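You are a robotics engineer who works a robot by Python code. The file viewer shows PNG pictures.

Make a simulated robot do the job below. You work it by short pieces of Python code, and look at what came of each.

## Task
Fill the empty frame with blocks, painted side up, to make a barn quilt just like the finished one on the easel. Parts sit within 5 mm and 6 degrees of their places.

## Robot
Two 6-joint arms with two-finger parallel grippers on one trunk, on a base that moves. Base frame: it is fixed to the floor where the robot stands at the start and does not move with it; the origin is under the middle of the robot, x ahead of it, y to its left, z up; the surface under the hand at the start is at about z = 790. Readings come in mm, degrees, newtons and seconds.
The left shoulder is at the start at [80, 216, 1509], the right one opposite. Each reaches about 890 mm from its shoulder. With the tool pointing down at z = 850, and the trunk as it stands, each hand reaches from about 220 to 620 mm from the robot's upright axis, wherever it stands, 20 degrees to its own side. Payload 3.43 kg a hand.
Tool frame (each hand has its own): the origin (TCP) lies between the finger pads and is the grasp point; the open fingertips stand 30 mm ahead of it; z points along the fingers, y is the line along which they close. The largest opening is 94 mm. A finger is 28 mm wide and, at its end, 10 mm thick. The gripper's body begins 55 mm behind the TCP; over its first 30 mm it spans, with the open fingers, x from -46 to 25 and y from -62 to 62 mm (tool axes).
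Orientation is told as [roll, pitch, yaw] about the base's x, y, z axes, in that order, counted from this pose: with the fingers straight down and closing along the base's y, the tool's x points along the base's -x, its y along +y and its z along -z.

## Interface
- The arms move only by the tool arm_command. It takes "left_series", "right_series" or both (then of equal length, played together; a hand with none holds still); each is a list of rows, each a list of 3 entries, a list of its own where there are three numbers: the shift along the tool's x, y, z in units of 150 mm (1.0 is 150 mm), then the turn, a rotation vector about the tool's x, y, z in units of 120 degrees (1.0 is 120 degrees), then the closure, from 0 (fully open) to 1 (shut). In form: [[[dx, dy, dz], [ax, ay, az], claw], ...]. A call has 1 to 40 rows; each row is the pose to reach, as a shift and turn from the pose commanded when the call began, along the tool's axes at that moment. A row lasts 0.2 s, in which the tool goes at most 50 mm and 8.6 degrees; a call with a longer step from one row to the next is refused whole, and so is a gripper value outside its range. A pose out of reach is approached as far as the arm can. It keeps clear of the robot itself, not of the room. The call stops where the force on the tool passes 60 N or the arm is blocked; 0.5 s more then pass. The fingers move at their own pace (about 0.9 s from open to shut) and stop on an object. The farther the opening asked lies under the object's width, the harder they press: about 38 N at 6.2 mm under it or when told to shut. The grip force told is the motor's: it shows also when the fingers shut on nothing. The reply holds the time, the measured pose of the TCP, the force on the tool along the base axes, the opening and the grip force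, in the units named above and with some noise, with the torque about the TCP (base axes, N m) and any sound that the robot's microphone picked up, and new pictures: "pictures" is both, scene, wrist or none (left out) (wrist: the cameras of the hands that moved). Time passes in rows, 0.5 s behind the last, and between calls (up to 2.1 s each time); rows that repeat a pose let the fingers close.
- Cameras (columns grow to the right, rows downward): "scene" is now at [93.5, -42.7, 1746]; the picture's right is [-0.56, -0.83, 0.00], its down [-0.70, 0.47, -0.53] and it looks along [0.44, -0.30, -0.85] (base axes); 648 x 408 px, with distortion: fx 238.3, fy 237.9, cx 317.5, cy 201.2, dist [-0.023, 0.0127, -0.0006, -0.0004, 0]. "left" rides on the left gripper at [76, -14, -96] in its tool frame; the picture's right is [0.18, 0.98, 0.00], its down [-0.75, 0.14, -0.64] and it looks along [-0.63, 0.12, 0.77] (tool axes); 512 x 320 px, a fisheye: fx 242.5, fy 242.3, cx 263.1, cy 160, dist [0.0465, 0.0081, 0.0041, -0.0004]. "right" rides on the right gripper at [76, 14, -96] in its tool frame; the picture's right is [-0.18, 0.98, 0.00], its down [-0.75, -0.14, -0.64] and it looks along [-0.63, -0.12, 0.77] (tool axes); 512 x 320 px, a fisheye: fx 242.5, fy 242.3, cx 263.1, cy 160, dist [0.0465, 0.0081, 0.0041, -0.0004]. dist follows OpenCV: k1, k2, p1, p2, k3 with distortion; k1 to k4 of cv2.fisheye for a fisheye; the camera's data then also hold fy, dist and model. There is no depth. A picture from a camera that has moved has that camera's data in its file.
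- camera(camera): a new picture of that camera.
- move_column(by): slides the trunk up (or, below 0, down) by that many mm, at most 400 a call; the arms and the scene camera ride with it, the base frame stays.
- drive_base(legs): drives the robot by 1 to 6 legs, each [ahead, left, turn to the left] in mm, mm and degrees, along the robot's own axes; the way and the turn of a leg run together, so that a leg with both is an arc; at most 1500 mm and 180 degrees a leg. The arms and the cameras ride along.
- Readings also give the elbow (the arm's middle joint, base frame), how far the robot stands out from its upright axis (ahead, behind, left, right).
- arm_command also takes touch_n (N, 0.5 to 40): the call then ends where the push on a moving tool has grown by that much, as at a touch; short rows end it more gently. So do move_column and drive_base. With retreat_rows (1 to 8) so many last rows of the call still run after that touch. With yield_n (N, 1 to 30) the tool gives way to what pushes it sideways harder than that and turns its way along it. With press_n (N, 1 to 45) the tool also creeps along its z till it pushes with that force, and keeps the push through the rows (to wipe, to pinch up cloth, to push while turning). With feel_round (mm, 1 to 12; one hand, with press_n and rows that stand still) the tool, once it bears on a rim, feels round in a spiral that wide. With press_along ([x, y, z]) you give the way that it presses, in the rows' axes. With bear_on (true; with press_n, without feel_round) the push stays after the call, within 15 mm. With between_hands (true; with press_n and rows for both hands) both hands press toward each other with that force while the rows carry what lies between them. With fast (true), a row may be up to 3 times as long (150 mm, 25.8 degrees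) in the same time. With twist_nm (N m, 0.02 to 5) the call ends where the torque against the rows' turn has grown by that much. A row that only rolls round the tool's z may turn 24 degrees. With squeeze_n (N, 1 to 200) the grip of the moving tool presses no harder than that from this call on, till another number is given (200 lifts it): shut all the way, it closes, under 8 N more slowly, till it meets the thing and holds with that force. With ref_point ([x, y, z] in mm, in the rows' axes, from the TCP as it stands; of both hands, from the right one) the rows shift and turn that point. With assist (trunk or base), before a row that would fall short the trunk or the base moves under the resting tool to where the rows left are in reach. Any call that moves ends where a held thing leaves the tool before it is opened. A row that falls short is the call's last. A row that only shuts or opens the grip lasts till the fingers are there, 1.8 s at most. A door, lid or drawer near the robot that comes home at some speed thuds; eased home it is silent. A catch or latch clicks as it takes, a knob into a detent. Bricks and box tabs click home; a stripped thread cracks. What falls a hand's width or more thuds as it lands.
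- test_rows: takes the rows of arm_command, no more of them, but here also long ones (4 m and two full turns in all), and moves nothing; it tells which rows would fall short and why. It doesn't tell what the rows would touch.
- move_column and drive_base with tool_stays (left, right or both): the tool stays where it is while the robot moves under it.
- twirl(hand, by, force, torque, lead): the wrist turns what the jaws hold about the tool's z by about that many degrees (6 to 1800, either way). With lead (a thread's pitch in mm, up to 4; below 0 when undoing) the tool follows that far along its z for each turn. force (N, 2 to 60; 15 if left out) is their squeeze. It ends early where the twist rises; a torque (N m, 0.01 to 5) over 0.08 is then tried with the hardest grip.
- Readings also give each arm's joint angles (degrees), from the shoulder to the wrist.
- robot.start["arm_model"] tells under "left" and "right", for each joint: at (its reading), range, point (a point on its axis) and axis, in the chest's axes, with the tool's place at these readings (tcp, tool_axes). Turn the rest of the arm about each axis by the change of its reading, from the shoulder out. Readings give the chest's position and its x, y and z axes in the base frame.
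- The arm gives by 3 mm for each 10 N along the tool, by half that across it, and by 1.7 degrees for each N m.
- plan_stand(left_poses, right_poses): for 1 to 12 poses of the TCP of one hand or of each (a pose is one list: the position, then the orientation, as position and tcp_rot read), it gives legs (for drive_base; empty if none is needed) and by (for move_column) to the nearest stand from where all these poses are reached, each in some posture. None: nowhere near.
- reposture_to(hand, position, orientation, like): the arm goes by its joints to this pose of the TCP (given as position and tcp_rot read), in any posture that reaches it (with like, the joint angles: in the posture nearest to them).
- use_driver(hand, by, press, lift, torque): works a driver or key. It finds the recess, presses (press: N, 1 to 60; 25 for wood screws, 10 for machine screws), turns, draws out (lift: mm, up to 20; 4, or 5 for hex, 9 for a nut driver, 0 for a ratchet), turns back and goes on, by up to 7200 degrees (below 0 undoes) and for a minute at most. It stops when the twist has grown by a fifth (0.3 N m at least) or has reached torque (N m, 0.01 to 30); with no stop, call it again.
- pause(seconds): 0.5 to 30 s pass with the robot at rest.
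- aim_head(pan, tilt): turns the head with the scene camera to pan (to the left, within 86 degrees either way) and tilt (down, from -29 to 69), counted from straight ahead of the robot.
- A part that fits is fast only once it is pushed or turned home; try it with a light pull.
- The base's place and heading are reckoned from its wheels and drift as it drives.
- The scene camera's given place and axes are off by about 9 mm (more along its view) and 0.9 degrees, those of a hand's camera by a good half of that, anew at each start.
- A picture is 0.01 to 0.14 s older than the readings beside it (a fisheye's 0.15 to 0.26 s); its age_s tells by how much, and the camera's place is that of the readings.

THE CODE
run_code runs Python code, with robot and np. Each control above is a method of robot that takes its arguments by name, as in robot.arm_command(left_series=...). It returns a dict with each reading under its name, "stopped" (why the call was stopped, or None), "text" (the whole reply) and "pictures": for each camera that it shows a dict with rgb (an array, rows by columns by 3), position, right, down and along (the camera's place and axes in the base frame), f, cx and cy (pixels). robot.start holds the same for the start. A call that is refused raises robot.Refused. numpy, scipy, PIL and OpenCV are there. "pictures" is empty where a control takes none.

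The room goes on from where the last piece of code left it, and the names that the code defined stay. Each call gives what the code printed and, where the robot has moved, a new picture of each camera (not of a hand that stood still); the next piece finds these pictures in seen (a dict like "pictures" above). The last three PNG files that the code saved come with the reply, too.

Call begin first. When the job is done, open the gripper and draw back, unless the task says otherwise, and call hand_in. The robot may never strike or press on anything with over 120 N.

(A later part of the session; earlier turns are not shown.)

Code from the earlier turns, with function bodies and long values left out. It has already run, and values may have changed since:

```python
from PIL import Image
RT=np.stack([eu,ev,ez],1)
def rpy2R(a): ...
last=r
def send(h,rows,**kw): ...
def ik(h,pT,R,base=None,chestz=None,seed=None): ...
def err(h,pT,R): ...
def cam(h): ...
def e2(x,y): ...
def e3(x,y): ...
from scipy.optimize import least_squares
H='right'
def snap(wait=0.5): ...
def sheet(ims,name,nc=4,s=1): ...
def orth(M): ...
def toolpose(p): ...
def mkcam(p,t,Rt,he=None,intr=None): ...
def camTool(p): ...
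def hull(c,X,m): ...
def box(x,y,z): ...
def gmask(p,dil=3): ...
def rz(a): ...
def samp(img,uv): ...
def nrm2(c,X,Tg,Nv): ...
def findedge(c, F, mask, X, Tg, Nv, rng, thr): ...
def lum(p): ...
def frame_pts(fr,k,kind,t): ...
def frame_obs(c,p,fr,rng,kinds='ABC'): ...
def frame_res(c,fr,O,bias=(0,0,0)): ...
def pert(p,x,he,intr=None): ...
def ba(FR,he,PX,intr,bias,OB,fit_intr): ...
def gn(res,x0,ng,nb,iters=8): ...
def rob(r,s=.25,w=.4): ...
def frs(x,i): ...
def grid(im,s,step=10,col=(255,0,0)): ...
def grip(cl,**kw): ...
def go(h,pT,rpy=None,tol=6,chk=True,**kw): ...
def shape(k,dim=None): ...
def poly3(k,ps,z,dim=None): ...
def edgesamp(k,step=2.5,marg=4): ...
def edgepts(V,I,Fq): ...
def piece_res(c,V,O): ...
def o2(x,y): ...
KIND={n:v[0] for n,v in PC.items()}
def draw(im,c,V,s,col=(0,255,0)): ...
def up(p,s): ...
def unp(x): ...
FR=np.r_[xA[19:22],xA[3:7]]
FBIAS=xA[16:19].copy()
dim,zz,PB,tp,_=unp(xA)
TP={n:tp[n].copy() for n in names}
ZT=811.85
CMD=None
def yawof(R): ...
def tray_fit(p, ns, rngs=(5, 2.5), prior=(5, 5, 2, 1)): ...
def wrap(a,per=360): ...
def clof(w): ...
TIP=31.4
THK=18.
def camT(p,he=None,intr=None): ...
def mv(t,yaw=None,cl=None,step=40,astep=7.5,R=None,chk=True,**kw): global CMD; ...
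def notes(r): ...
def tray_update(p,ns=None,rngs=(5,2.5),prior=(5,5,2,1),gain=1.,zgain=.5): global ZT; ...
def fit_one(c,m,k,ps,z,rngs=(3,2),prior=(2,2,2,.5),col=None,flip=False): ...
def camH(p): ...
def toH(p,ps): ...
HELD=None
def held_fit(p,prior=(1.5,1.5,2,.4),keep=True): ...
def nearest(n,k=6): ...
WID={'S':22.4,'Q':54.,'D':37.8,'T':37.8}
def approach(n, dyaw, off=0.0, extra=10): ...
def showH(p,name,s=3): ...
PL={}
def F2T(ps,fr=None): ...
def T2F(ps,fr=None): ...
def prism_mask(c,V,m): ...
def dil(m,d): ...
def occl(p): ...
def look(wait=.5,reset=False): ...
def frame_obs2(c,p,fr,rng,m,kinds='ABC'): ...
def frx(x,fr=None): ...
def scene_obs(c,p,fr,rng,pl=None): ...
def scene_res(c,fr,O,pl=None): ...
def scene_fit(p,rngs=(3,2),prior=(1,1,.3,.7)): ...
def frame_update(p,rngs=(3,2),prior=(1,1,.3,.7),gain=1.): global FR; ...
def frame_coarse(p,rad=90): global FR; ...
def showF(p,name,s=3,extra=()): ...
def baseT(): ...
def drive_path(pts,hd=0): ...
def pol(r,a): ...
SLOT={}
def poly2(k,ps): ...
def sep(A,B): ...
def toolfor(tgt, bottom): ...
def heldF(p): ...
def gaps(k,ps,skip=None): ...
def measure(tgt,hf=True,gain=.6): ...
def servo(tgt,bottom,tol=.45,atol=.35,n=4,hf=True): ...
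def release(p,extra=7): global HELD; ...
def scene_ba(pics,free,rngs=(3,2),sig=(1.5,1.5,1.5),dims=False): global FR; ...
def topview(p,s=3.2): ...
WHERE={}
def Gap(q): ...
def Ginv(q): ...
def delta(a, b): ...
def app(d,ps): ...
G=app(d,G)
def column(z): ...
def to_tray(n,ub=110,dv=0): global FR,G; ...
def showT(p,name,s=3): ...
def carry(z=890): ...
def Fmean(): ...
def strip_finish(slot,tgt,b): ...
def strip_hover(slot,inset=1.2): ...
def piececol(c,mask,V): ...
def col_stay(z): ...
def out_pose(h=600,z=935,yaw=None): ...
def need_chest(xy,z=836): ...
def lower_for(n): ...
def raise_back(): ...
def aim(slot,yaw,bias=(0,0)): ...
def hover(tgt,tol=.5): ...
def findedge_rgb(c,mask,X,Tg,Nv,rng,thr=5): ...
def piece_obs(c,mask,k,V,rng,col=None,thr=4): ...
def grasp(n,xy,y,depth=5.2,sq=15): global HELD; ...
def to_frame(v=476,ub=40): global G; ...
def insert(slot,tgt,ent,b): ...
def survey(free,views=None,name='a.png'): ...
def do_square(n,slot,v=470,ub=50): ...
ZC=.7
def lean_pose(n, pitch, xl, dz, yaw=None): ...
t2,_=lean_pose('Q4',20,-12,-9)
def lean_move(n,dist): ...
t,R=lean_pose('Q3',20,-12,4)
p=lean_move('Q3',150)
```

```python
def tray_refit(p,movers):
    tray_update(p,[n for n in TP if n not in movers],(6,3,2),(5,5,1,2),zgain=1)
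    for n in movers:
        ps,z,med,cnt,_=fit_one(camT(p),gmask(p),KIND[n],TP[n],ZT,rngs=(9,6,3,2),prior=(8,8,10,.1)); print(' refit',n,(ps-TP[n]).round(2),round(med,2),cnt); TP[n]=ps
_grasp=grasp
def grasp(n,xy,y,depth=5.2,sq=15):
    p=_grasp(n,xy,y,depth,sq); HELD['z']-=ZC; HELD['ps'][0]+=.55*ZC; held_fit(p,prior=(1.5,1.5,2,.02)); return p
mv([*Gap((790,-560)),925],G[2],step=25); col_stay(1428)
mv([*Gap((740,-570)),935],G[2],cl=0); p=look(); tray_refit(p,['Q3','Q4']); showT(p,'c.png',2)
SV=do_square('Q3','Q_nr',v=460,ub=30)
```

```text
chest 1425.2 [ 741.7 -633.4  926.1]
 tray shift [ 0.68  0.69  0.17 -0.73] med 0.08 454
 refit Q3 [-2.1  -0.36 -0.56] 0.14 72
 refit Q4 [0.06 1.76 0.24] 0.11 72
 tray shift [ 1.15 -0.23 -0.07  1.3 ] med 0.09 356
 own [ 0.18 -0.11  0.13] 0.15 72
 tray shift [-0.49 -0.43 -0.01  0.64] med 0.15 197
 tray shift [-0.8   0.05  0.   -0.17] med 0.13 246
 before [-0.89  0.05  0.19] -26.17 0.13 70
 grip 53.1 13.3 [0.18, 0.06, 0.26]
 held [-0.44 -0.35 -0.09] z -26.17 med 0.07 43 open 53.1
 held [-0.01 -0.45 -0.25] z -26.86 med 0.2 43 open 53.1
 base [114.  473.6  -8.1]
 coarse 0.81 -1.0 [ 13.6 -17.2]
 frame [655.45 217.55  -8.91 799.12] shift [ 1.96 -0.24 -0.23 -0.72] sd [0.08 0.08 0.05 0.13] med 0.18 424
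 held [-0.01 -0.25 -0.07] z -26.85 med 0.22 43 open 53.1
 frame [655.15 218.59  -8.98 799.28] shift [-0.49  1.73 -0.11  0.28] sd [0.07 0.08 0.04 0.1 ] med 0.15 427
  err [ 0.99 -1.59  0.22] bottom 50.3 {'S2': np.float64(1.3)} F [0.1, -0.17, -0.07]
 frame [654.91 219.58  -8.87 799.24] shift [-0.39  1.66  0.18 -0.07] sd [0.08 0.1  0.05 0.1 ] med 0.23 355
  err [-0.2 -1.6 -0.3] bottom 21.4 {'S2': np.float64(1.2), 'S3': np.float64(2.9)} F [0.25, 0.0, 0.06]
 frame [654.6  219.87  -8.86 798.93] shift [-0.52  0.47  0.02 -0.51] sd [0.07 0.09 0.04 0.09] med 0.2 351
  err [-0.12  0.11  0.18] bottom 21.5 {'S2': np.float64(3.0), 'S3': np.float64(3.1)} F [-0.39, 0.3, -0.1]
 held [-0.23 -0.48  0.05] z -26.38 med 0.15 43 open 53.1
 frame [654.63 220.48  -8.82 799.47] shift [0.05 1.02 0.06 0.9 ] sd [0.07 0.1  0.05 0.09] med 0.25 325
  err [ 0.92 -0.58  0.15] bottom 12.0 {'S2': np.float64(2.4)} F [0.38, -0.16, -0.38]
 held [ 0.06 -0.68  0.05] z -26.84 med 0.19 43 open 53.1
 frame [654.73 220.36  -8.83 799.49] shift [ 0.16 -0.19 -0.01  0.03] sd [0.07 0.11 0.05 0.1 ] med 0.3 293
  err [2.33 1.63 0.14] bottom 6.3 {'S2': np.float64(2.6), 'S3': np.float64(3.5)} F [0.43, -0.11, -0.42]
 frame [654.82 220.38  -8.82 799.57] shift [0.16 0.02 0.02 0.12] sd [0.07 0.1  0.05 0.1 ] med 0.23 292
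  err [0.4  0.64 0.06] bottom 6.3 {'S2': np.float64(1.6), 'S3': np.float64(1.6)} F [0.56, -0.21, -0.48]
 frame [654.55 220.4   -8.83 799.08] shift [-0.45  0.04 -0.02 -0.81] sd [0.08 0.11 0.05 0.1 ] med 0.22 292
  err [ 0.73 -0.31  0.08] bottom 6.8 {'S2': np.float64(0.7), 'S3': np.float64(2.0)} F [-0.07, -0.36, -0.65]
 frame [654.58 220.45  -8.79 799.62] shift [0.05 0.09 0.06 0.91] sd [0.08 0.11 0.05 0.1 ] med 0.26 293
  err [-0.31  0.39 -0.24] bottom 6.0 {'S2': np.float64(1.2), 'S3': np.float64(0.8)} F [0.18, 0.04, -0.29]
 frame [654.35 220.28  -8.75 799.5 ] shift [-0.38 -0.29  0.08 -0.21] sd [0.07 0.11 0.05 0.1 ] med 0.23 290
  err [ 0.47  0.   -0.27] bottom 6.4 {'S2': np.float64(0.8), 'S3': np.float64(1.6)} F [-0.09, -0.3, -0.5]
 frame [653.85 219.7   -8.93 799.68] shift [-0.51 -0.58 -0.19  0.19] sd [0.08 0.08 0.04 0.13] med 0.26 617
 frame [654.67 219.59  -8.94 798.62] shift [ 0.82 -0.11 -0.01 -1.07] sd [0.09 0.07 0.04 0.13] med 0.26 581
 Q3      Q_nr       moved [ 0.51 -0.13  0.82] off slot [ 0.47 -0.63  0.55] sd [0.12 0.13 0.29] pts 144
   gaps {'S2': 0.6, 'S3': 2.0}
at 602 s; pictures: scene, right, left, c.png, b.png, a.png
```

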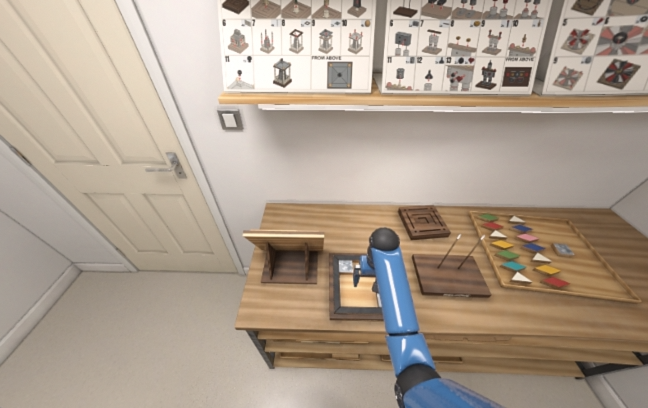

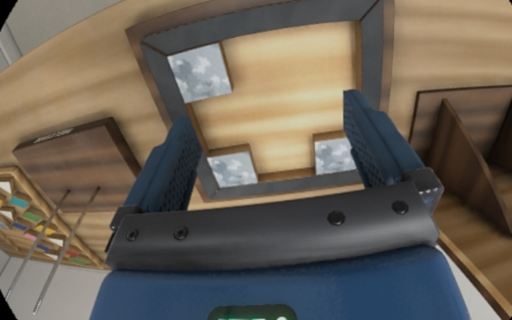

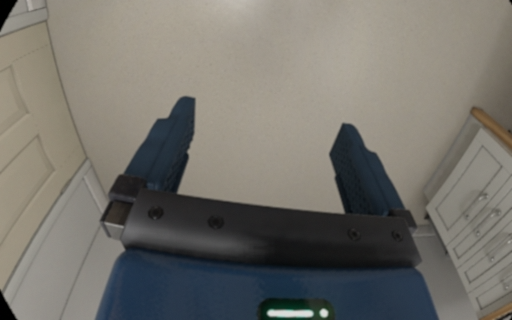

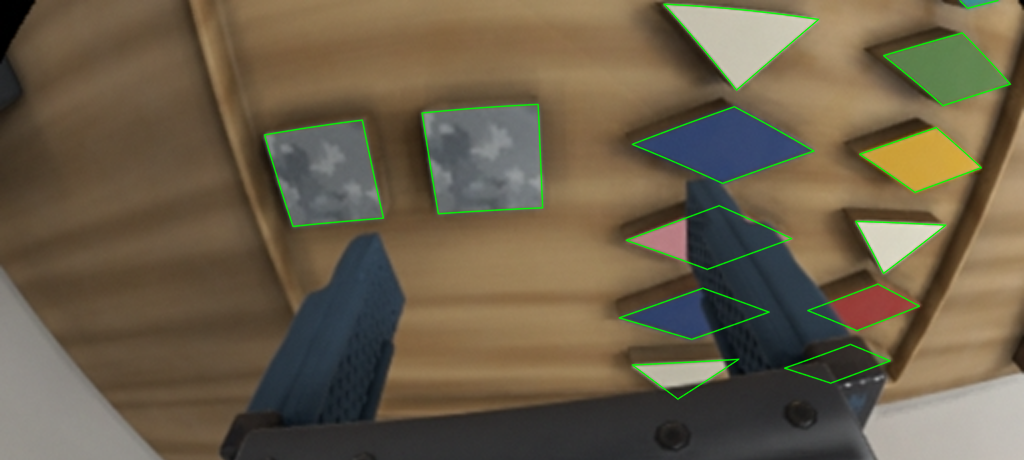

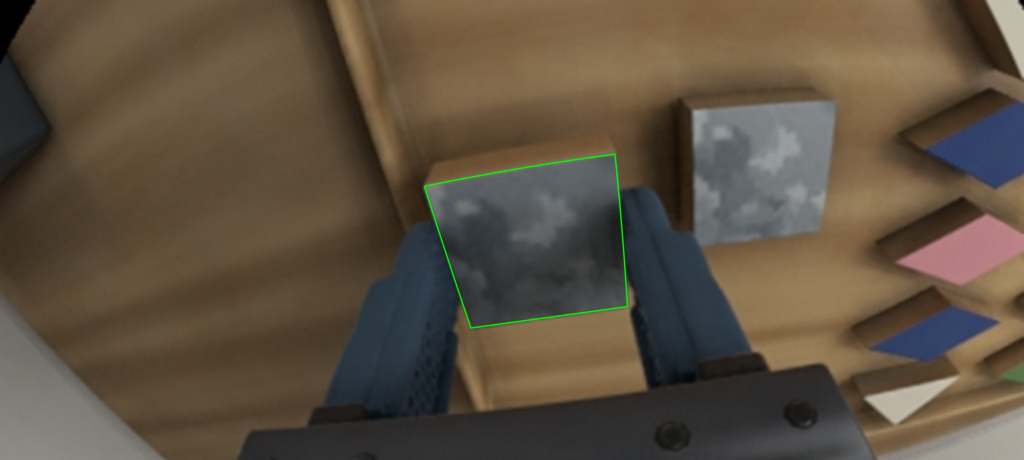

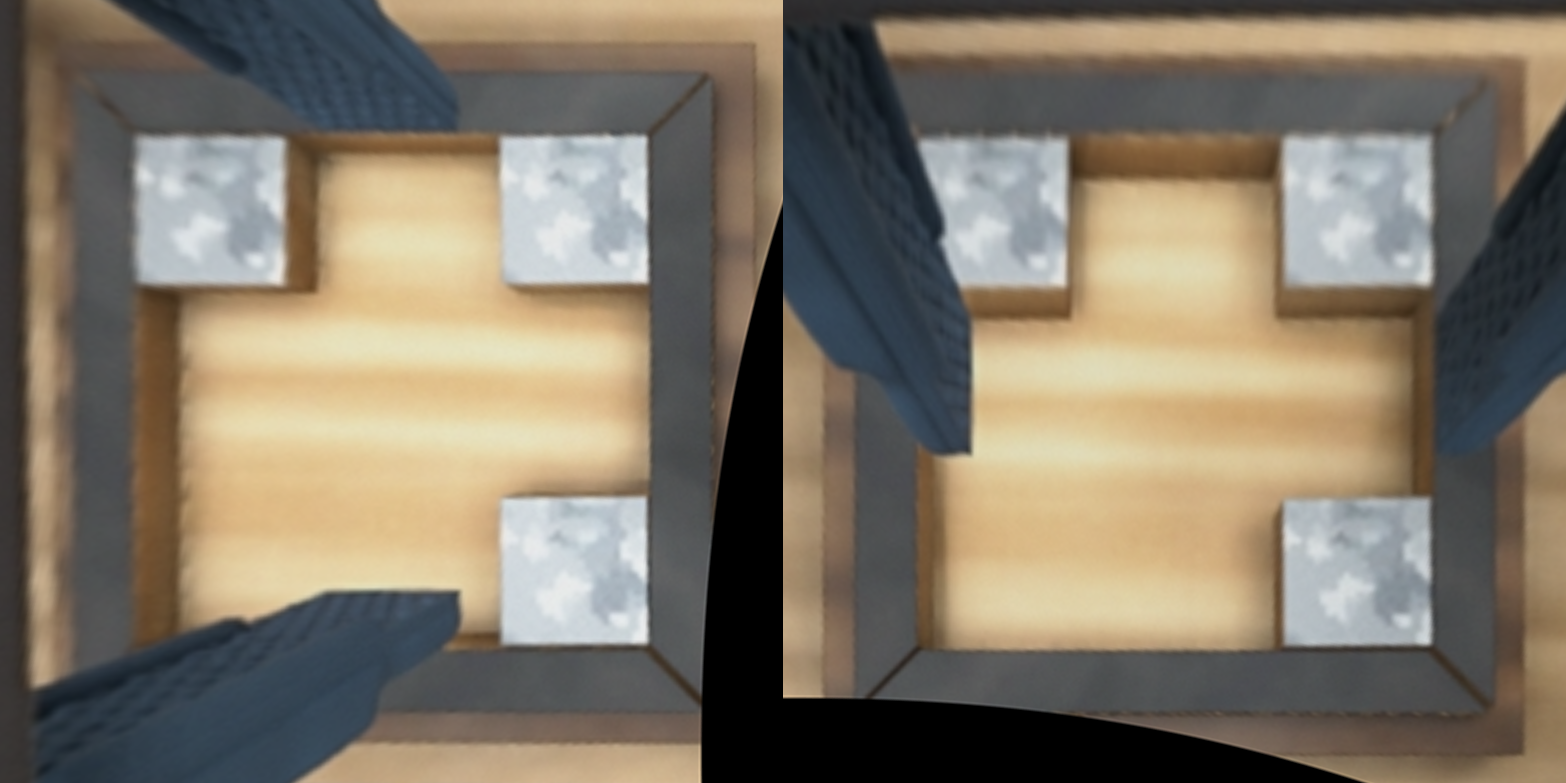

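```python
import io, contextlib
@contextlib.contextmanager
def quiet(keep=('err','moved','gaps','STOPPED','NOTE','grip','base','coarse','resync','before','reach','refit')):
    buf=io.StringIO()
    try:
        with contextlib.redirect_stdout(buf): yield
    except Exception:
        print(buf.getvalue()[-3500:]); raise
    else:
        print('\n'.join(l.replace('np.float64','') for l in buf.getvalue().split('\n') if any(k in l for k in keep)))
with quiet():
    to_tray('Q4',ub=118); lower_for('Q4'); SV=do_square('Q4','Q_nl',v=520,ub=30)
for p in SV:
    c=camT(p); O=scene_obs(c,p,p['fr'],2)
    print('rim',[(k,lab,round(float(frame_res(c,p['fr'],[o],FBIAS).mean()),2)) for o in O[0] for k,lab in [(o[0],o[5])]])
    for n,o in O[1].items():
        r=piece_res(c,poly3(KIND[n],F2T(PL[n],p['fr']),p['fr'][5]+THK),o)+PB[KIND[n]]
        print(n,[(int(i),round(float(np.median(r[o[0]==i])),2),round(float(r[o[0]==i].std()),2)) for i in np.unique(o[0])])
```

```text
base [  90.3 -370.4   -9.1]
 reach 554 1410.8769177388358
 before [ 0.77 -0.47 -0.07] -25.99 0.11 70
 grip 53.3 14.3 [-0.27, 0.21, 0.8]
 base [131.7 513.9  -8.2]
 coarse 0.82 -2.0 [  6.5 -19.6]
  err [-0.56 -1.2   0.16] bottom 50.2 {'S3': (2.7)} F [-0.02, -0.02, -0.52]
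  err [-0.51  0.34  0.14] bottom 20.6 {'S1': (2.4), 'S3': (2.7)} F [0.1, 0.2, 0.02]
  err [-0.37  1.16  0.11] bottom 13.3 {'S1': (1.6), 'S3': (2.9)} F [-0.11, 0.09, -0.55]
  err [ 2.35 -1.35  0.1 ] bottom 5.2 {'S1': (2.1), 'S3': (3.6)} F [-0.16, 0.18, -0.27]
  err [ 0.34 -0.43  0.09] bottom 5.0 {'S1': (1.2), 'S3': (1.6)} F [0.01, 0.14, 0.23]
  err [0.32 0.2  0.14] bottom 5.3 {'S1': (0.6), 'S3': (1.6)} F [-0.83, -0.54, 0.15]
 Q4      Q_nl       moved [-0.66 -0.53 -0.47] off slot [-0.83  0.17 -0.33] sd [0.15 0.13 0.34] pts 120
   gaps {'S1': 1.0, 'S3': 0.8}
rim [(0, 'C', 0.38), (2, 'C', 0.23)]
S2 [(0, 0.1, 0.53), (1, 0.23, 0.05), (2, -0.31, 0.44), (3, -0.04, 0.1)]
S1 [(0, 0.17, 0.15), (2, -0.11, 0.26), (3, 0.37, 0.16)]
S3 [(0, -0.42, 0.41), (1, -0.04, 0.04), (2, -1.94, 0.74)]
S4 [(0, -0.26, 0.7), (1, 0.8, 1.03), (2, -0.68, 0.27), (3, -0.32, 0.09)]
Q2 [(0, 0.35, 0.25), (1, 0.04, 0.08), (2, 0.07, 0.08), (3, -0.09, 0.07)]
Q1 [(0, -0.25, 0.14), (1, 0.09, 0.12), (2, 0.03, 0.14), (3, -0.29, 0.09)]
Q3 [(0, 0.32, 0.2), (1, 0.14, 0.1), (2, 0.29, 0.09), (3, 0.08, 0.1)]
Q4 [(0, -0.04, 0.09), (2, -0.01, 0.08), (3, -0.25, 0.21)]
rim [(0, 'C', 0.15), (1, 'C', 0.3), (3, 'C', 0.23)]
S2 [(0, -0.75, 1.06), (1, -2.03, 0.1), (2, -0.13, 0.5), (3, 0.02, 0.07)]
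S1 [(0, -0.16, 0.17), (1, -0.67, 0.03), (2, -0.53, 0.35)]
S3 [(0, 0.39, 0.54), (1, 0.13, 0.08), (2, -0.69, 0.8), (3, -0.06, 0.07)]
S4 [(0, -0.49, 0.32), (2, -0.12, 0.38), (3, -0.35, 0.1)]
Q2 [(0, 0.01, 0.12), (1, -0.23, 0.1), (2, -0.04, 0.11), (3, -0.12, 0.12)]
Q1 [(1, -0.26, 0.12), (2, 0.16, 0.14), (3, -0.05, 0.12)]
Q3 [(0, -0.19, 0.12), (1, -0.16, 0.05), (2, 0.19, 0.08), (3, 0.36, 0.14)]
Q4 [(0, -0.15, 0.08), (1, 0.22, 0.08), (2, 0.11, 0.11), (3, 0.21, 0.25)]
at 656 s; pictures: scene, right, left, b.png, a.png
```

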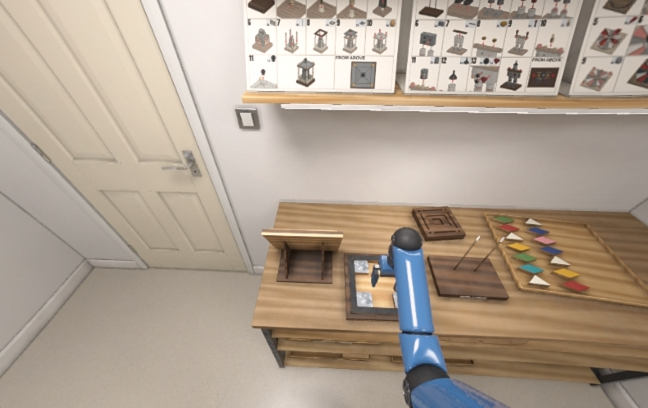

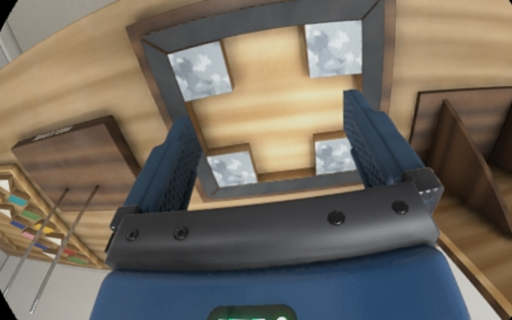

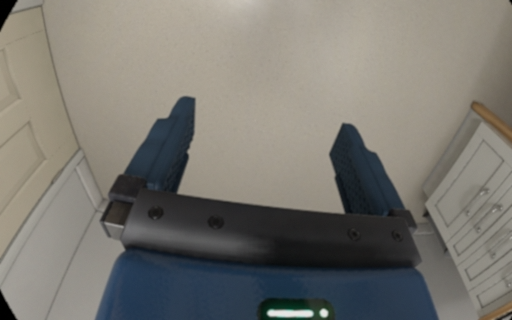

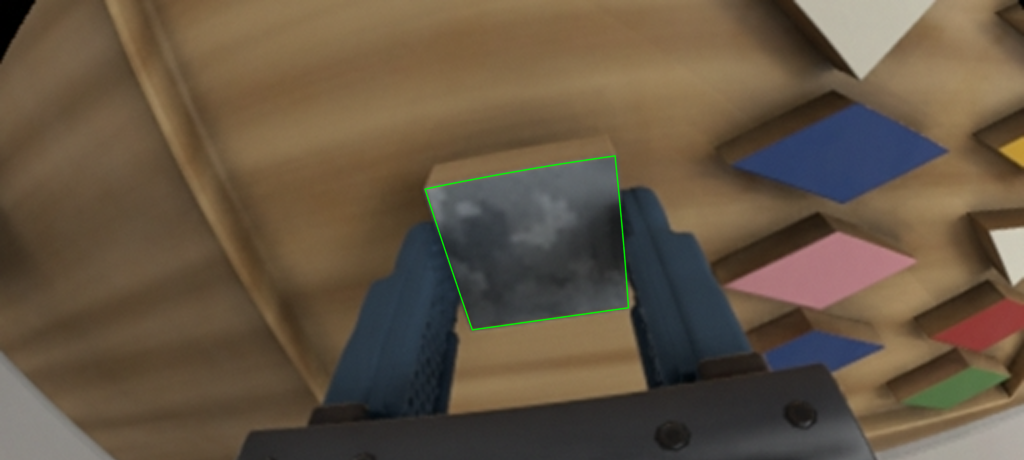

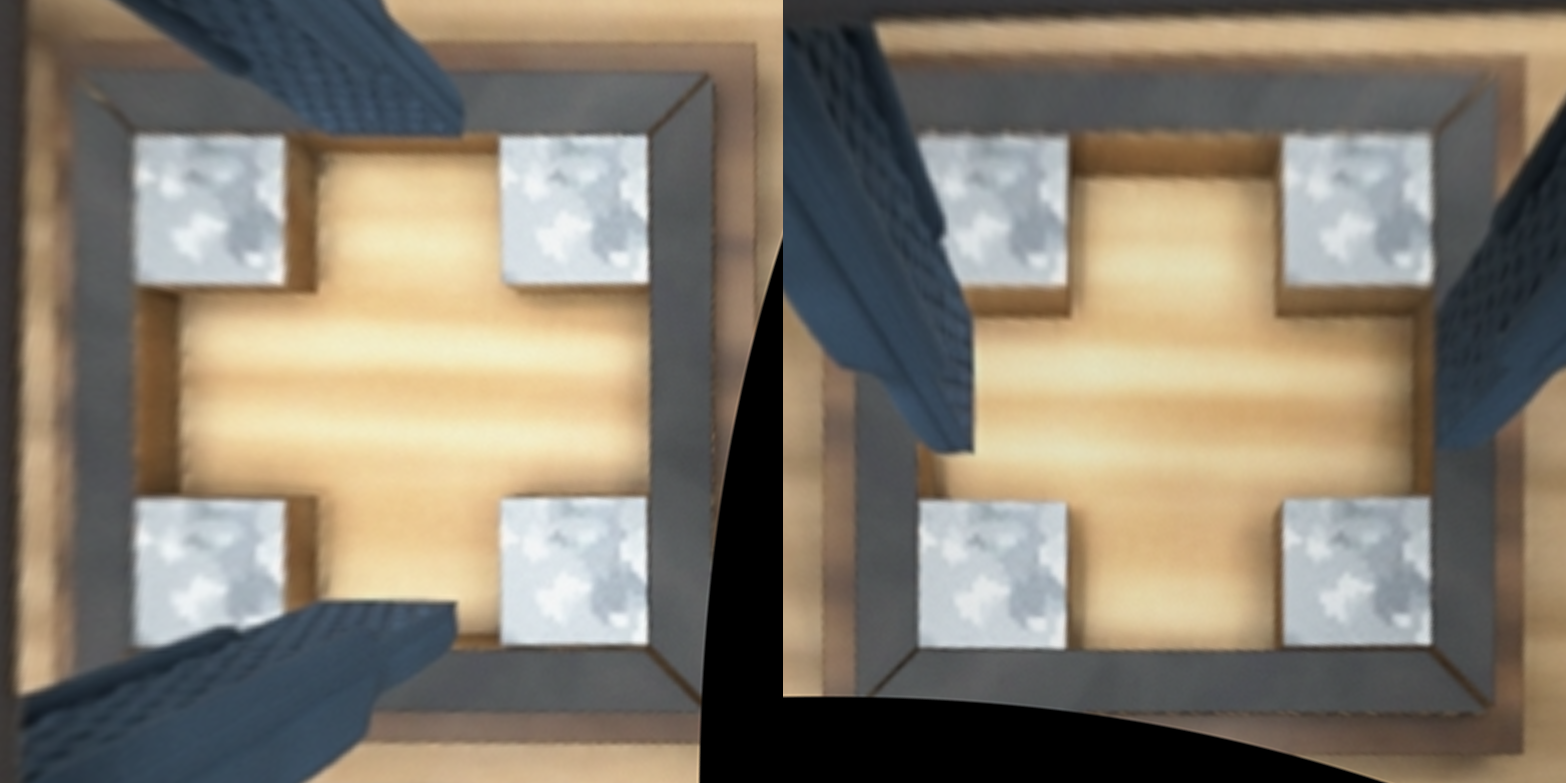

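```python
def inside(V,Q,m):
    e=np.roll(V,-1,0)-V; n=np.c_[e[:,1],-e[:,0]]/np.linalg.norm(e,axis=1)[:,None]
    return (((Q[:,None]-V[None])*n[None]).sum(2)<m).all(1)
ALLEDGES=False
def scene_obs(c,p,fr,rng,pl=None):
    pl=PL if pl is None else pl
    m=occl(p); m2=np.zeros_like(m); Vs={n:poly3(KIND[n],F2T(pl[n],fr),fr[5]+THK) for n in p['placed']}
    for V in Vs.values(): prism_mask(c,V,m2)
    OF=frame_obs2(c,p,fr,rng,m|dil(m2,1),'ABC' if rng<3.1 else 'AC'); OP={}
    for n,V in Vs.items():
        o=piece_obs(c,m,KIND[n],V,rng)
        if o is None: continue
        keep=np.ones(len(o[0]),bool)
        if KIND[n] in 'SD' and not ALLEDGES:
            X,Tg,Nv=edgepts(V,o[0],o[1]); Q=(X+2.5*Nv)[:,:2]
            for n2,V2 in Vs.items():
                if n2!=n and not (n.startswith('yellow') and KIND[n2] in 'DS'): keep&=~inside(V2[:,:2],Q,2.5)
        if KIND[n]=='S' and rng<3.1 and not ALLEDGES: keep&=o[0]==2
        if keep.sum()>3: OP[n]=tuple(a[keep] for a in o)
    return OF,OP
with quiet():
    SV2=survey([],[(-15,20,945,-90),(-30,-20,900,0),(10,-40,900,90),(50,0,930,160)],'b.png') if False else None
pics=list(SV)
for (du,dv,z,y) in [(-35,0,905,0),(0,-35,905,90),(45,-10,935,155)]:
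    mv([*F2T([du,dv,0])[:2],z],y+FR[2],cl=0,step=35); p=look(); frame_update(p,(4,2),(2,2,.5,1)); pics.append(p)
mv([*F2T([-50,0,0])[:2],930],FR[2],step=35)
scene_ba(pics,list(PL),sig=(.7,.7,.7))
for p in pics: print(scene_fit(p)[2:],end=' ')
```

```text
frame [659.76 197.47 -10.21 798.65] shift [ 0.24 -0.99  0.04 -0.14] sd [0.08 0.07 0.05 0.11] med 0.17 341
 frame [658.78 198.55 -10.17 798.96] shift [-0.98  1.08  0.04  0.31] sd [0.07 0.08 0.05 0.1 ] med 0.14 364
 frame [660.01 198.21 -10.17 798.3 ] shift [ 1.22 -0.34  0.   -0.66] sd [0.09 0.07 0.05 0.13] med 0.2 383
 S2      S_right    moved [0.   0.17 0.15] off slot [0.11 0.14 0.19] sd [0.7  0.14 0.26] pts 68
 S1      S_left     moved [ 0.   -0.08  0.29] off slot [ 0.49 -0.15  0.29] sd [0.7  0.19 0.41] pts 67
 S3      S_near     moved [ 0.51 -0.   -0.1 ] off slot [ 0.13  0.57 -0.08] sd [0.14 0.7  0.26] pts 70
 S4      S_far      moved [-0.06  0.   -0.12] off slot [-0.08 -0.05  0.02] sd [0.19 0.7  0.39] pts 47
 Q2      Q_fr       moved [0.03 0.21 0.07] off slot [ 0.14 -0.5   0.6 ] sd [0.11 0.14 0.2 ] pts 326
 Q1      Q_fl       moved [-0.04  0.2   0.07] off slot [-0.26  0.12 -0.2 ] sd [0.14 0.15 0.25] pts 286
 Q3      Q_nr       moved [ 0.21  0.3  -0.03] off slot [ 0.69 -0.33  0.52] sd [0.11 0.11 0.18] pts 287
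 Q4      Q_nl       moved [ 0.44  0.03 -0.08] off slot [-0.39  0.2  -0.41] sd [0.14 0.11 0.21] pts 296
   gaps {'S1': 0.4, 'S3': 0.6}
(0.13713916603662202, 371) (0.10971684892004882, 406) (0.13294997652977342, 360) (0.12601922386536363, 364) (0.15924490147558487, 382)
at 668 s; pictures: scene, right
```

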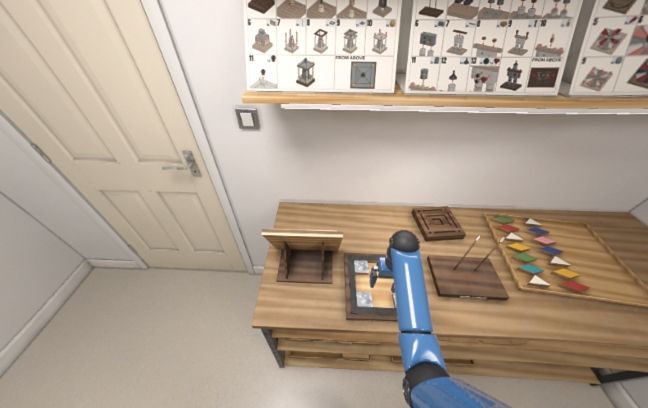

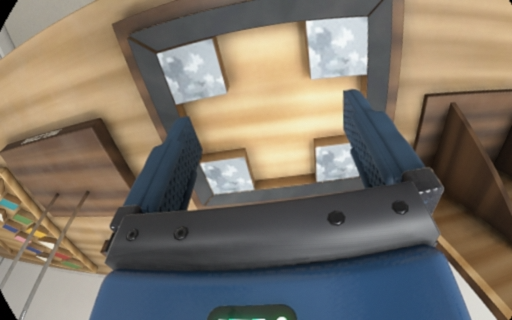

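```python
def rect(x0,x1,y0,y1): return np.array([[x1,y1],[x0,y1],[x0,y0],[x1,y0]],float)
def tray_obst(n):
    ob={m:poly2(KIND[m],TP[m]) for m in TP if m!=n and np.linalg.norm(TP[m][:2]-TP[n][:2])<130}
    Rk=rz(TP['pink'][2]-90)[:2,:2]; o=TP['pink'][:2]
    ob['rim_near']=rect(-256,-248,-260,200)@Rk.T+o; ob['rim_far']=rect(140,148,-260,200)@Rk.T+o; ob['rim_left']=rect(-256,148,187,195)@Rk.T+o
    return ob
def plan_grip(n,dyaw,offs=(-6,-4.5,-3,-1.5,0,1.5,3,4.5,6)):
    k=KIND[n]; y=wrap(TP[n][2]+dyaw); R=rz(y)[:2,:2]; ob={m:(V-TP[n][:2])@R for m,V in tray_obst(n).items()}; w=WID[k]/2; best=None
    for off in offs:
        cl=[]
        for s in (1,-1):
            bs=(-9,0,'')
            for c in np.arange(1,5.1,.5):
                a,b=sorted((s*(w+c),s*(w+c+10.3))); Fg=rect(off-14.3,off+14.3,a,b)
                d,m=min((sep(Fg,V),m) for m,V in ob.items())
                if min(c,d)>bs[0]: bs=(min(c,d),c,m)
            cl.append(bs)
        sc=min(cl[0][0],cl[1][0],3.5)-.08*abs(off)
        if best is None or sc>best[0]: best=(sc,off,cl)
    sc,off,cl=best
    return dict(off=off,side=(cl[0][1]-cl[1][1])/2,extra=cl[0][1]+cl[1][1],clear=round(min(cl[0][0],cl[1][0]),1),by=(cl[0][2],cl[1][2]))
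for n in ('yellow2','red1','blue1','blue2','yellow1','green1','red2'):
    print(n,plan_grip(n,-22.5),plan_grip(n,22.5)['clear'])
ADJ=[]; sl=list(SLOT)
for i,a in enumerate(sl):
    A=poly2(a[0],SLOT[a])
    for b_ in sl[i+1:]:
        B=poly2(b_[0],SLOT[b_])
        for ia in range(len(A)):
            for ib in range(len(B)):
                a0,a1,b0,b1=A[ia],A[(ia+1)%len(A)],B[ib],B[(ib+1)%len(B)]; e=(a1-a0)/np.linalg.norm(a1-a0); f=(b1-b0)/np.linalg.norm(b1-b0); nn=np.array([e[1],-e[0]])
                lo,hi=max(0,(b1-a0)@e),min((a1-a0)@e,(b0-a0)@e)
                if e@f<-.999 and 0<(b0-a0)@nn<3 and hi-lo>30 and not (a[0]=='S' and b_[0]=='S'): ADJ.append((a,ia,b_,ib))
print(len(ADJ))
def slotpose(n):
    s=WHERE[n]; ps=PL[n].copy(); ps[2]=SLOT[s][2]+wrap(ps[2]-SLOT[s][2],{'S':360,'T':360,'D':180,'Q':90}[KIND[n]]); return ps
def layout():
    fixed={WHERE[n]:slotpose(n) for n in PL}; free=[s for s in SLOT if s not in fixed]
    def gp(x):
        Pq=dict(fixed); Pq.update({s:SLOT[s]+x[3*i:3*i+3] for i,s in enumerate(free)}); V={s:poly2(s[0],q) for s,q in Pq.items()}; g=[]
        for a,ia,b_,ib in ADJ:
            if a in fixed and b_ in fixed: continue
            A,B=V[a],V[b_]; a0,a1=A[ia],A[(ia+1)%len(A)]; e=(a1-a0)/np.linalg.norm(a1-a0); nn=np.array([e[1],-e[0]])
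            w=1. if 'T' in (a[0],b_[0]) else 1.15
            g+=[(B[ib]-a0)@nn*w,(B[(ib+1)%len(B)]-a0)@nn*w]
        return np.array(g)
    s=least_squares(lambda x:np.r_[np.exp(-gp(x)/1.0),x*.01],np.zeros(3*len(free)))
    print(' layout min gap',gp(s.x).min().round(2)); return {q:SLOT[q]+s.x[3*i:3*i+3] for i,q in enumerate(free)}
LAY=layout()
for q in LAY: print(q,(LAY[q]-SLOT[q]).round(2),end='; ')
```

```text
yellow2 {'off': 6, 'side': np.float64(-0.5), 'extra': np.float64(6.0), 'clear': np.float64(2.5), 'by': ('red1', 'T3')} 2.5
red1 {'off': 6, 'side': np.float64(0.0), 'extra': np.float64(2.0), 'clear': np.float64(0.8), 'by': ('rim_near', 'yellow2')} 0.7
blue1 {'off': 6, 'side': np.float64(0.0), 'extra': np.float64(2.0), 'clear': np.float64(0.6), 'by': ('T3', 'pink')} 0.8
blue2 {'off': 6, 'side': np.float64(-0.25), 'extra': np.float64(6.5), 'clear': np.float64(2.6), 'by': ('pink', 'T4')} 2.8
yellow1 {'off': 6, 'side': np.float64(-0.5), 'extra': np.float64(6.0), 'clear': np.float64(2.5), 'by': ('green1', 'T2')} 2.5
green1 {'off': 0, 'side': np.float64(0.0), 'extra': np.float64(2.0), 'clear': np.float64(0.7), 'by': ('teal', 'yellow1')} 0.8
red2 {'off': 6, 'side': np.float64(0.0), 'extra': np.float64(2.0), 'clear': np.float64(0.7), 'by': ('T2', 'green2')} 0.8
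36
 layout min gap 1.09
T_far [-0.12 -6.22 -0.13]; T_left [ 6.28 -0.2  -0.05]; T_near [ 0.17  6.23 -0.21]; T_right [-6.19  0.16  0.04]; D0_blue [ 6.02 -0.07  0.12]; D1_green [-0.33 -6.82 -0.26]; D2_red [-0.36  6.35 -0.02]; D3_yellow [ 6.33  0.02 -0.36]; D4_blue [-6.42 -0.28  0.34]; D5_green [0.38 6.93 0.17]; D6_red [ 0.29 -6.29  0.27]; D7_yellow [-6.11 -0.32 -0.09];
at 668 s; pictures: none, as the robot has not moved
```

```python
def layout():
    fixed={WHERE[n]:slotpose(n) for n in PL}; free=[s for s in SLOT if s not in fixed]
    def gp(x):
        Pq=dict(fixed); Pq.update({s:SLOT[s]+x[3*i:3*i+3] for i,s in enumerate(free)}); V={s:poly2(s[0],q) for s,q in Pq.items()}; g=[]
        for a,ia,b_,ib in ADJ:
            if a in fixed and b_ in fixed: continue
            A,B=V[a],V[b_]; a0,a1=A[ia],A[(ia+1)%len(A)]; e=(a1-a0)/np.linalg.norm(a1-a0); nn=np.array([e[1],-e[0]])
            w=1. if 'T' in (a[0],b_[0]) else 1.15
            g+=[(B[ib]-a0)@nn*w,(B[(ib+1)%len(B)]-a0)@nn*w]
        return np.array(g)
    s=least_squares(lambda x:np.r_[np.exp(-gp(x)/1.0),x*.22],np.zeros(3*len(free)))
    print(' layout min gap',gp(s.x).min().round(2)); return {q:SLOT[q]+s.x[3*i:3*i+3] for i,q in enumerate(free)}
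LAY=layout()
for q in LAY: print(q,(LAY[q]-SLOT[q]).round(2),end='; ')
def approach(n,dyaw,off=0.,extra=10,side=0.):
    k=KIND[n]
    def tg():
        y=wrap(TP[n][2]+dyaw); return TP[n][:2]+rz(y)[:2,:2]@[off,side],y
    xy,y=tg(); mv([*xy,ZT+TIP+50],y,cl=clof(WID[k]+extra)); p=look(); tray_update(p,nearest(n,7))
    ps,z,med,cnt,_=fit_one(camT(p),gmask(p),k,TP[n],ZT,prior=(1,1,1,.1)); print(' own',(ps-TP[n]).round(2),round(med,2),cnt); TP[n]=ps
    xy,y=tg(); mv([*xy,ZT+TIP+4],y,step=25)
    for i in range(4):
        p=look(); tray_update(p,nearest(n,5),rngs=(3,2),prior=(1,1,.5,.7),gain=1)
        e=toH(p,TP[n])[:2]+[off,side]; print(' aim err',e.round(2))
        if (abs(e[1])<.7 and abs(e[0])<1.2) or i==3: break
        mv(CMD[0]+np.r_[rz(yawof(CMD[1]))[:2,:2]@e*.8,0],tg()[1])
    return p,(CMD[0][:2].copy(),yawof(CMD[1]))
def approach_planned(n,dyaw):
    g=plan_grip(n,dyaw); print(' grip plan',g)
    if g['clear']<1.8: raise RuntimeError('no finger room')
    return approach(n,dyaw,g['off'],g['extra'],g['side'])
to_tray('yellow2',ub=100)
p,(xy,y)=approach_planned('yellow2',22.5); showT(p,'a.png')
```

```text
layout min gap 1.13
T_far [-0.09  0.01  0.02]; T_left [-0.04 -0.14  0.15]; T_near [ 0.13 -0.07 -0.02]; T_right [0.13 0.1  0.18]; D0_blue [-0.15  0.02  0.11]; D1_green [-0.16 -0.26 -0.06]; D2_red [-0.25 -0.03  0.09]; D3_yellow [ 0.01  0.08 -0.16]; D4_blue [ 0.04 -0.17  0.26]; D5_green [0.32 0.35 0.25]; D6_red [0.17 0.06 0.23]; D7_yellow [ 0.04 -0.18 -0.08];  base [  93.7 -259.3   -9.6]
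 tray shift [-7.3   7.68  0.16  1.79] med 0.07 492
 grip plan {'off': -6, 'side': np.float64(-0.5), 'extra': np.float64(6.0), 'clear': np.float64(2.5), 'by': ('red1', 'T3')}
 tray shift [ 0.15 -1.12 -0.11 -0.72] med 0.09 278
 own [-0.07 -0.32  0.08] 0.07 72
 tray shift [-0.73 -0.37  0.09 -0.41] med 0.16 205
 aim err [-0.3   1.12]
 tray shift [-0.67 -0.05  0.04 -0.09] med 0.17 206
 aim err [0.5  0.86]
 tray shift [0.85 0.37 0.01 0.33] med 0.16 217
 aim err [-0.07 -1.07]
 tray shift [-0.23  0.13 -0.02  0.12] med 0.18 205
 aim err [0.27 0.33]
at 686 s; pictures: scene, right, left, a.png
```

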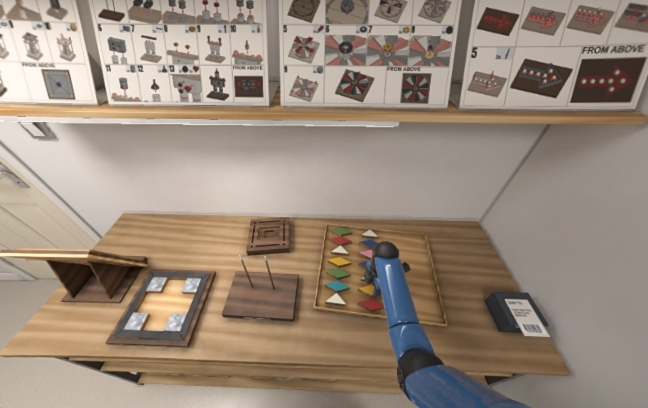

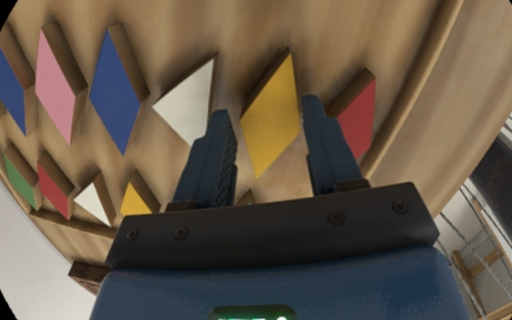

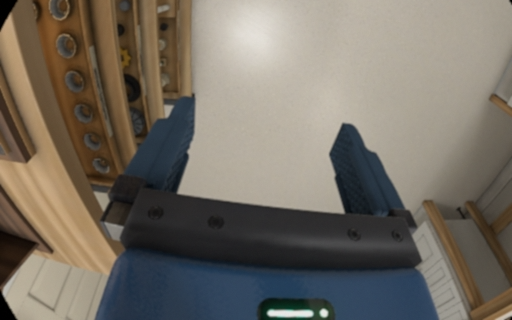

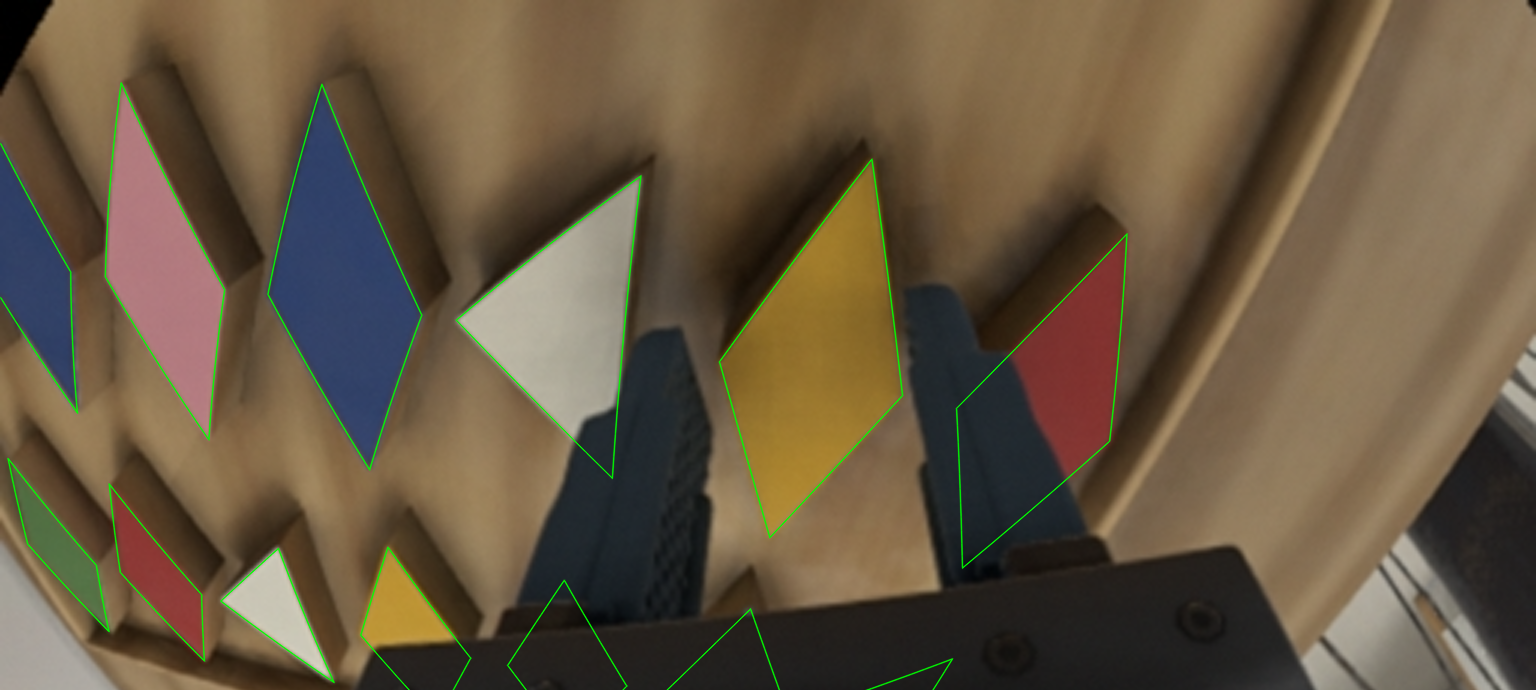

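```python
def entry(k,tgt,rad=2.6):
    Vs=[poly2(KIND[n],PL[n]) for n in PL if np.linalg.norm(PL[n][:2]-tgt[:2])<150]; best=None; V0=poly2(k,tgt)
    for dx in np.arange(-rad,rad+.01,.2):
        for dy in np.arange(-rad,rad+.01,.2):
            if np.hypot(dx,dy)>rad: continue
            g=min(sep(V0+[dx,dy],V) for V in Vs); sc=min(g,3)-.1*np.hypot(dx,dy)
            if best is None or sc>best[0]: best=(sc,dx,dy,g)
    print(' entry offset',np.round(best[1:3],1),'gaps min',round(best[3],2)); return tgt+[best[1],best[2],0],best[3]
def to_slot(slot,yaw,v=None,ub=None):
    lay=layout()[slot]
    raise_back(); p=to_frame(v=v or 490+.5*lay[1],ub=ub or float(np.clip(45+.3*lay[0],20,70)))
    tgt=lay.copy(); per={'D':180,'T':360}[slot[0]]; want=yaw+HELD['ps'][2]; tgt[2]=want+wrap(tgt[2]-want,per)
    assert abs(wrap(tgt[2]-want))<5,(tgt,want)
    ent,g=entry(slot[0],tgt); p,e,b=hover(ent,float(np.clip(g-1.2,.4,1.))); return tgt,ent,p,b
with quiet(('err','gaps','STOPPED','NOTE','grip','base','coarse','resync','before','held')):
    p=grasp('yellow2',xy,y); showH(p,'b.png',2)
    tgt,ent,p,b=to_slot('D7_yellow',0); showF(p,'a.png',extra=[('D',tgt)])
```

```text
before [  6.27   1.24 -22.45] -26.37 0.3 60
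 grip 37.3 13.4 [-0.21, 0.12, 0.39]
 held [  6.94  -0.5  -21.62] z -25.4 med 0.33 52 open 37.3
 held [  7.36  -0.6  -21.57] z -26.1 med 0.47 52 open 37.3
 base [169.1 462.  -10.1]
 coarse 0.78 -1.0 [ 10.5 -19.4]
 held [  6.08  -0.24 -21.42] z -26.08 med 0.39 52 open 37.3
 entry offset [-0.8  1.6] gaps min 3.12
  err [ 1.29 -0.39 -0.18] bottom 48.8 {'S4': (1.9), 'Q2': (2.6)} F [0.35, -0.15, 0.06]
  err [ 0.01  0.55 -0.18] bottom 20.8 {'S4': (3.2), 'Q2': (3.5)} F [0.06, 0.1, -0.13]
 held [  4.24   0.06 -21.86] z -22.94 med 0.21 52 open 37.3
at 706 s; pictures: scene, right, left, b.png, a.png
```

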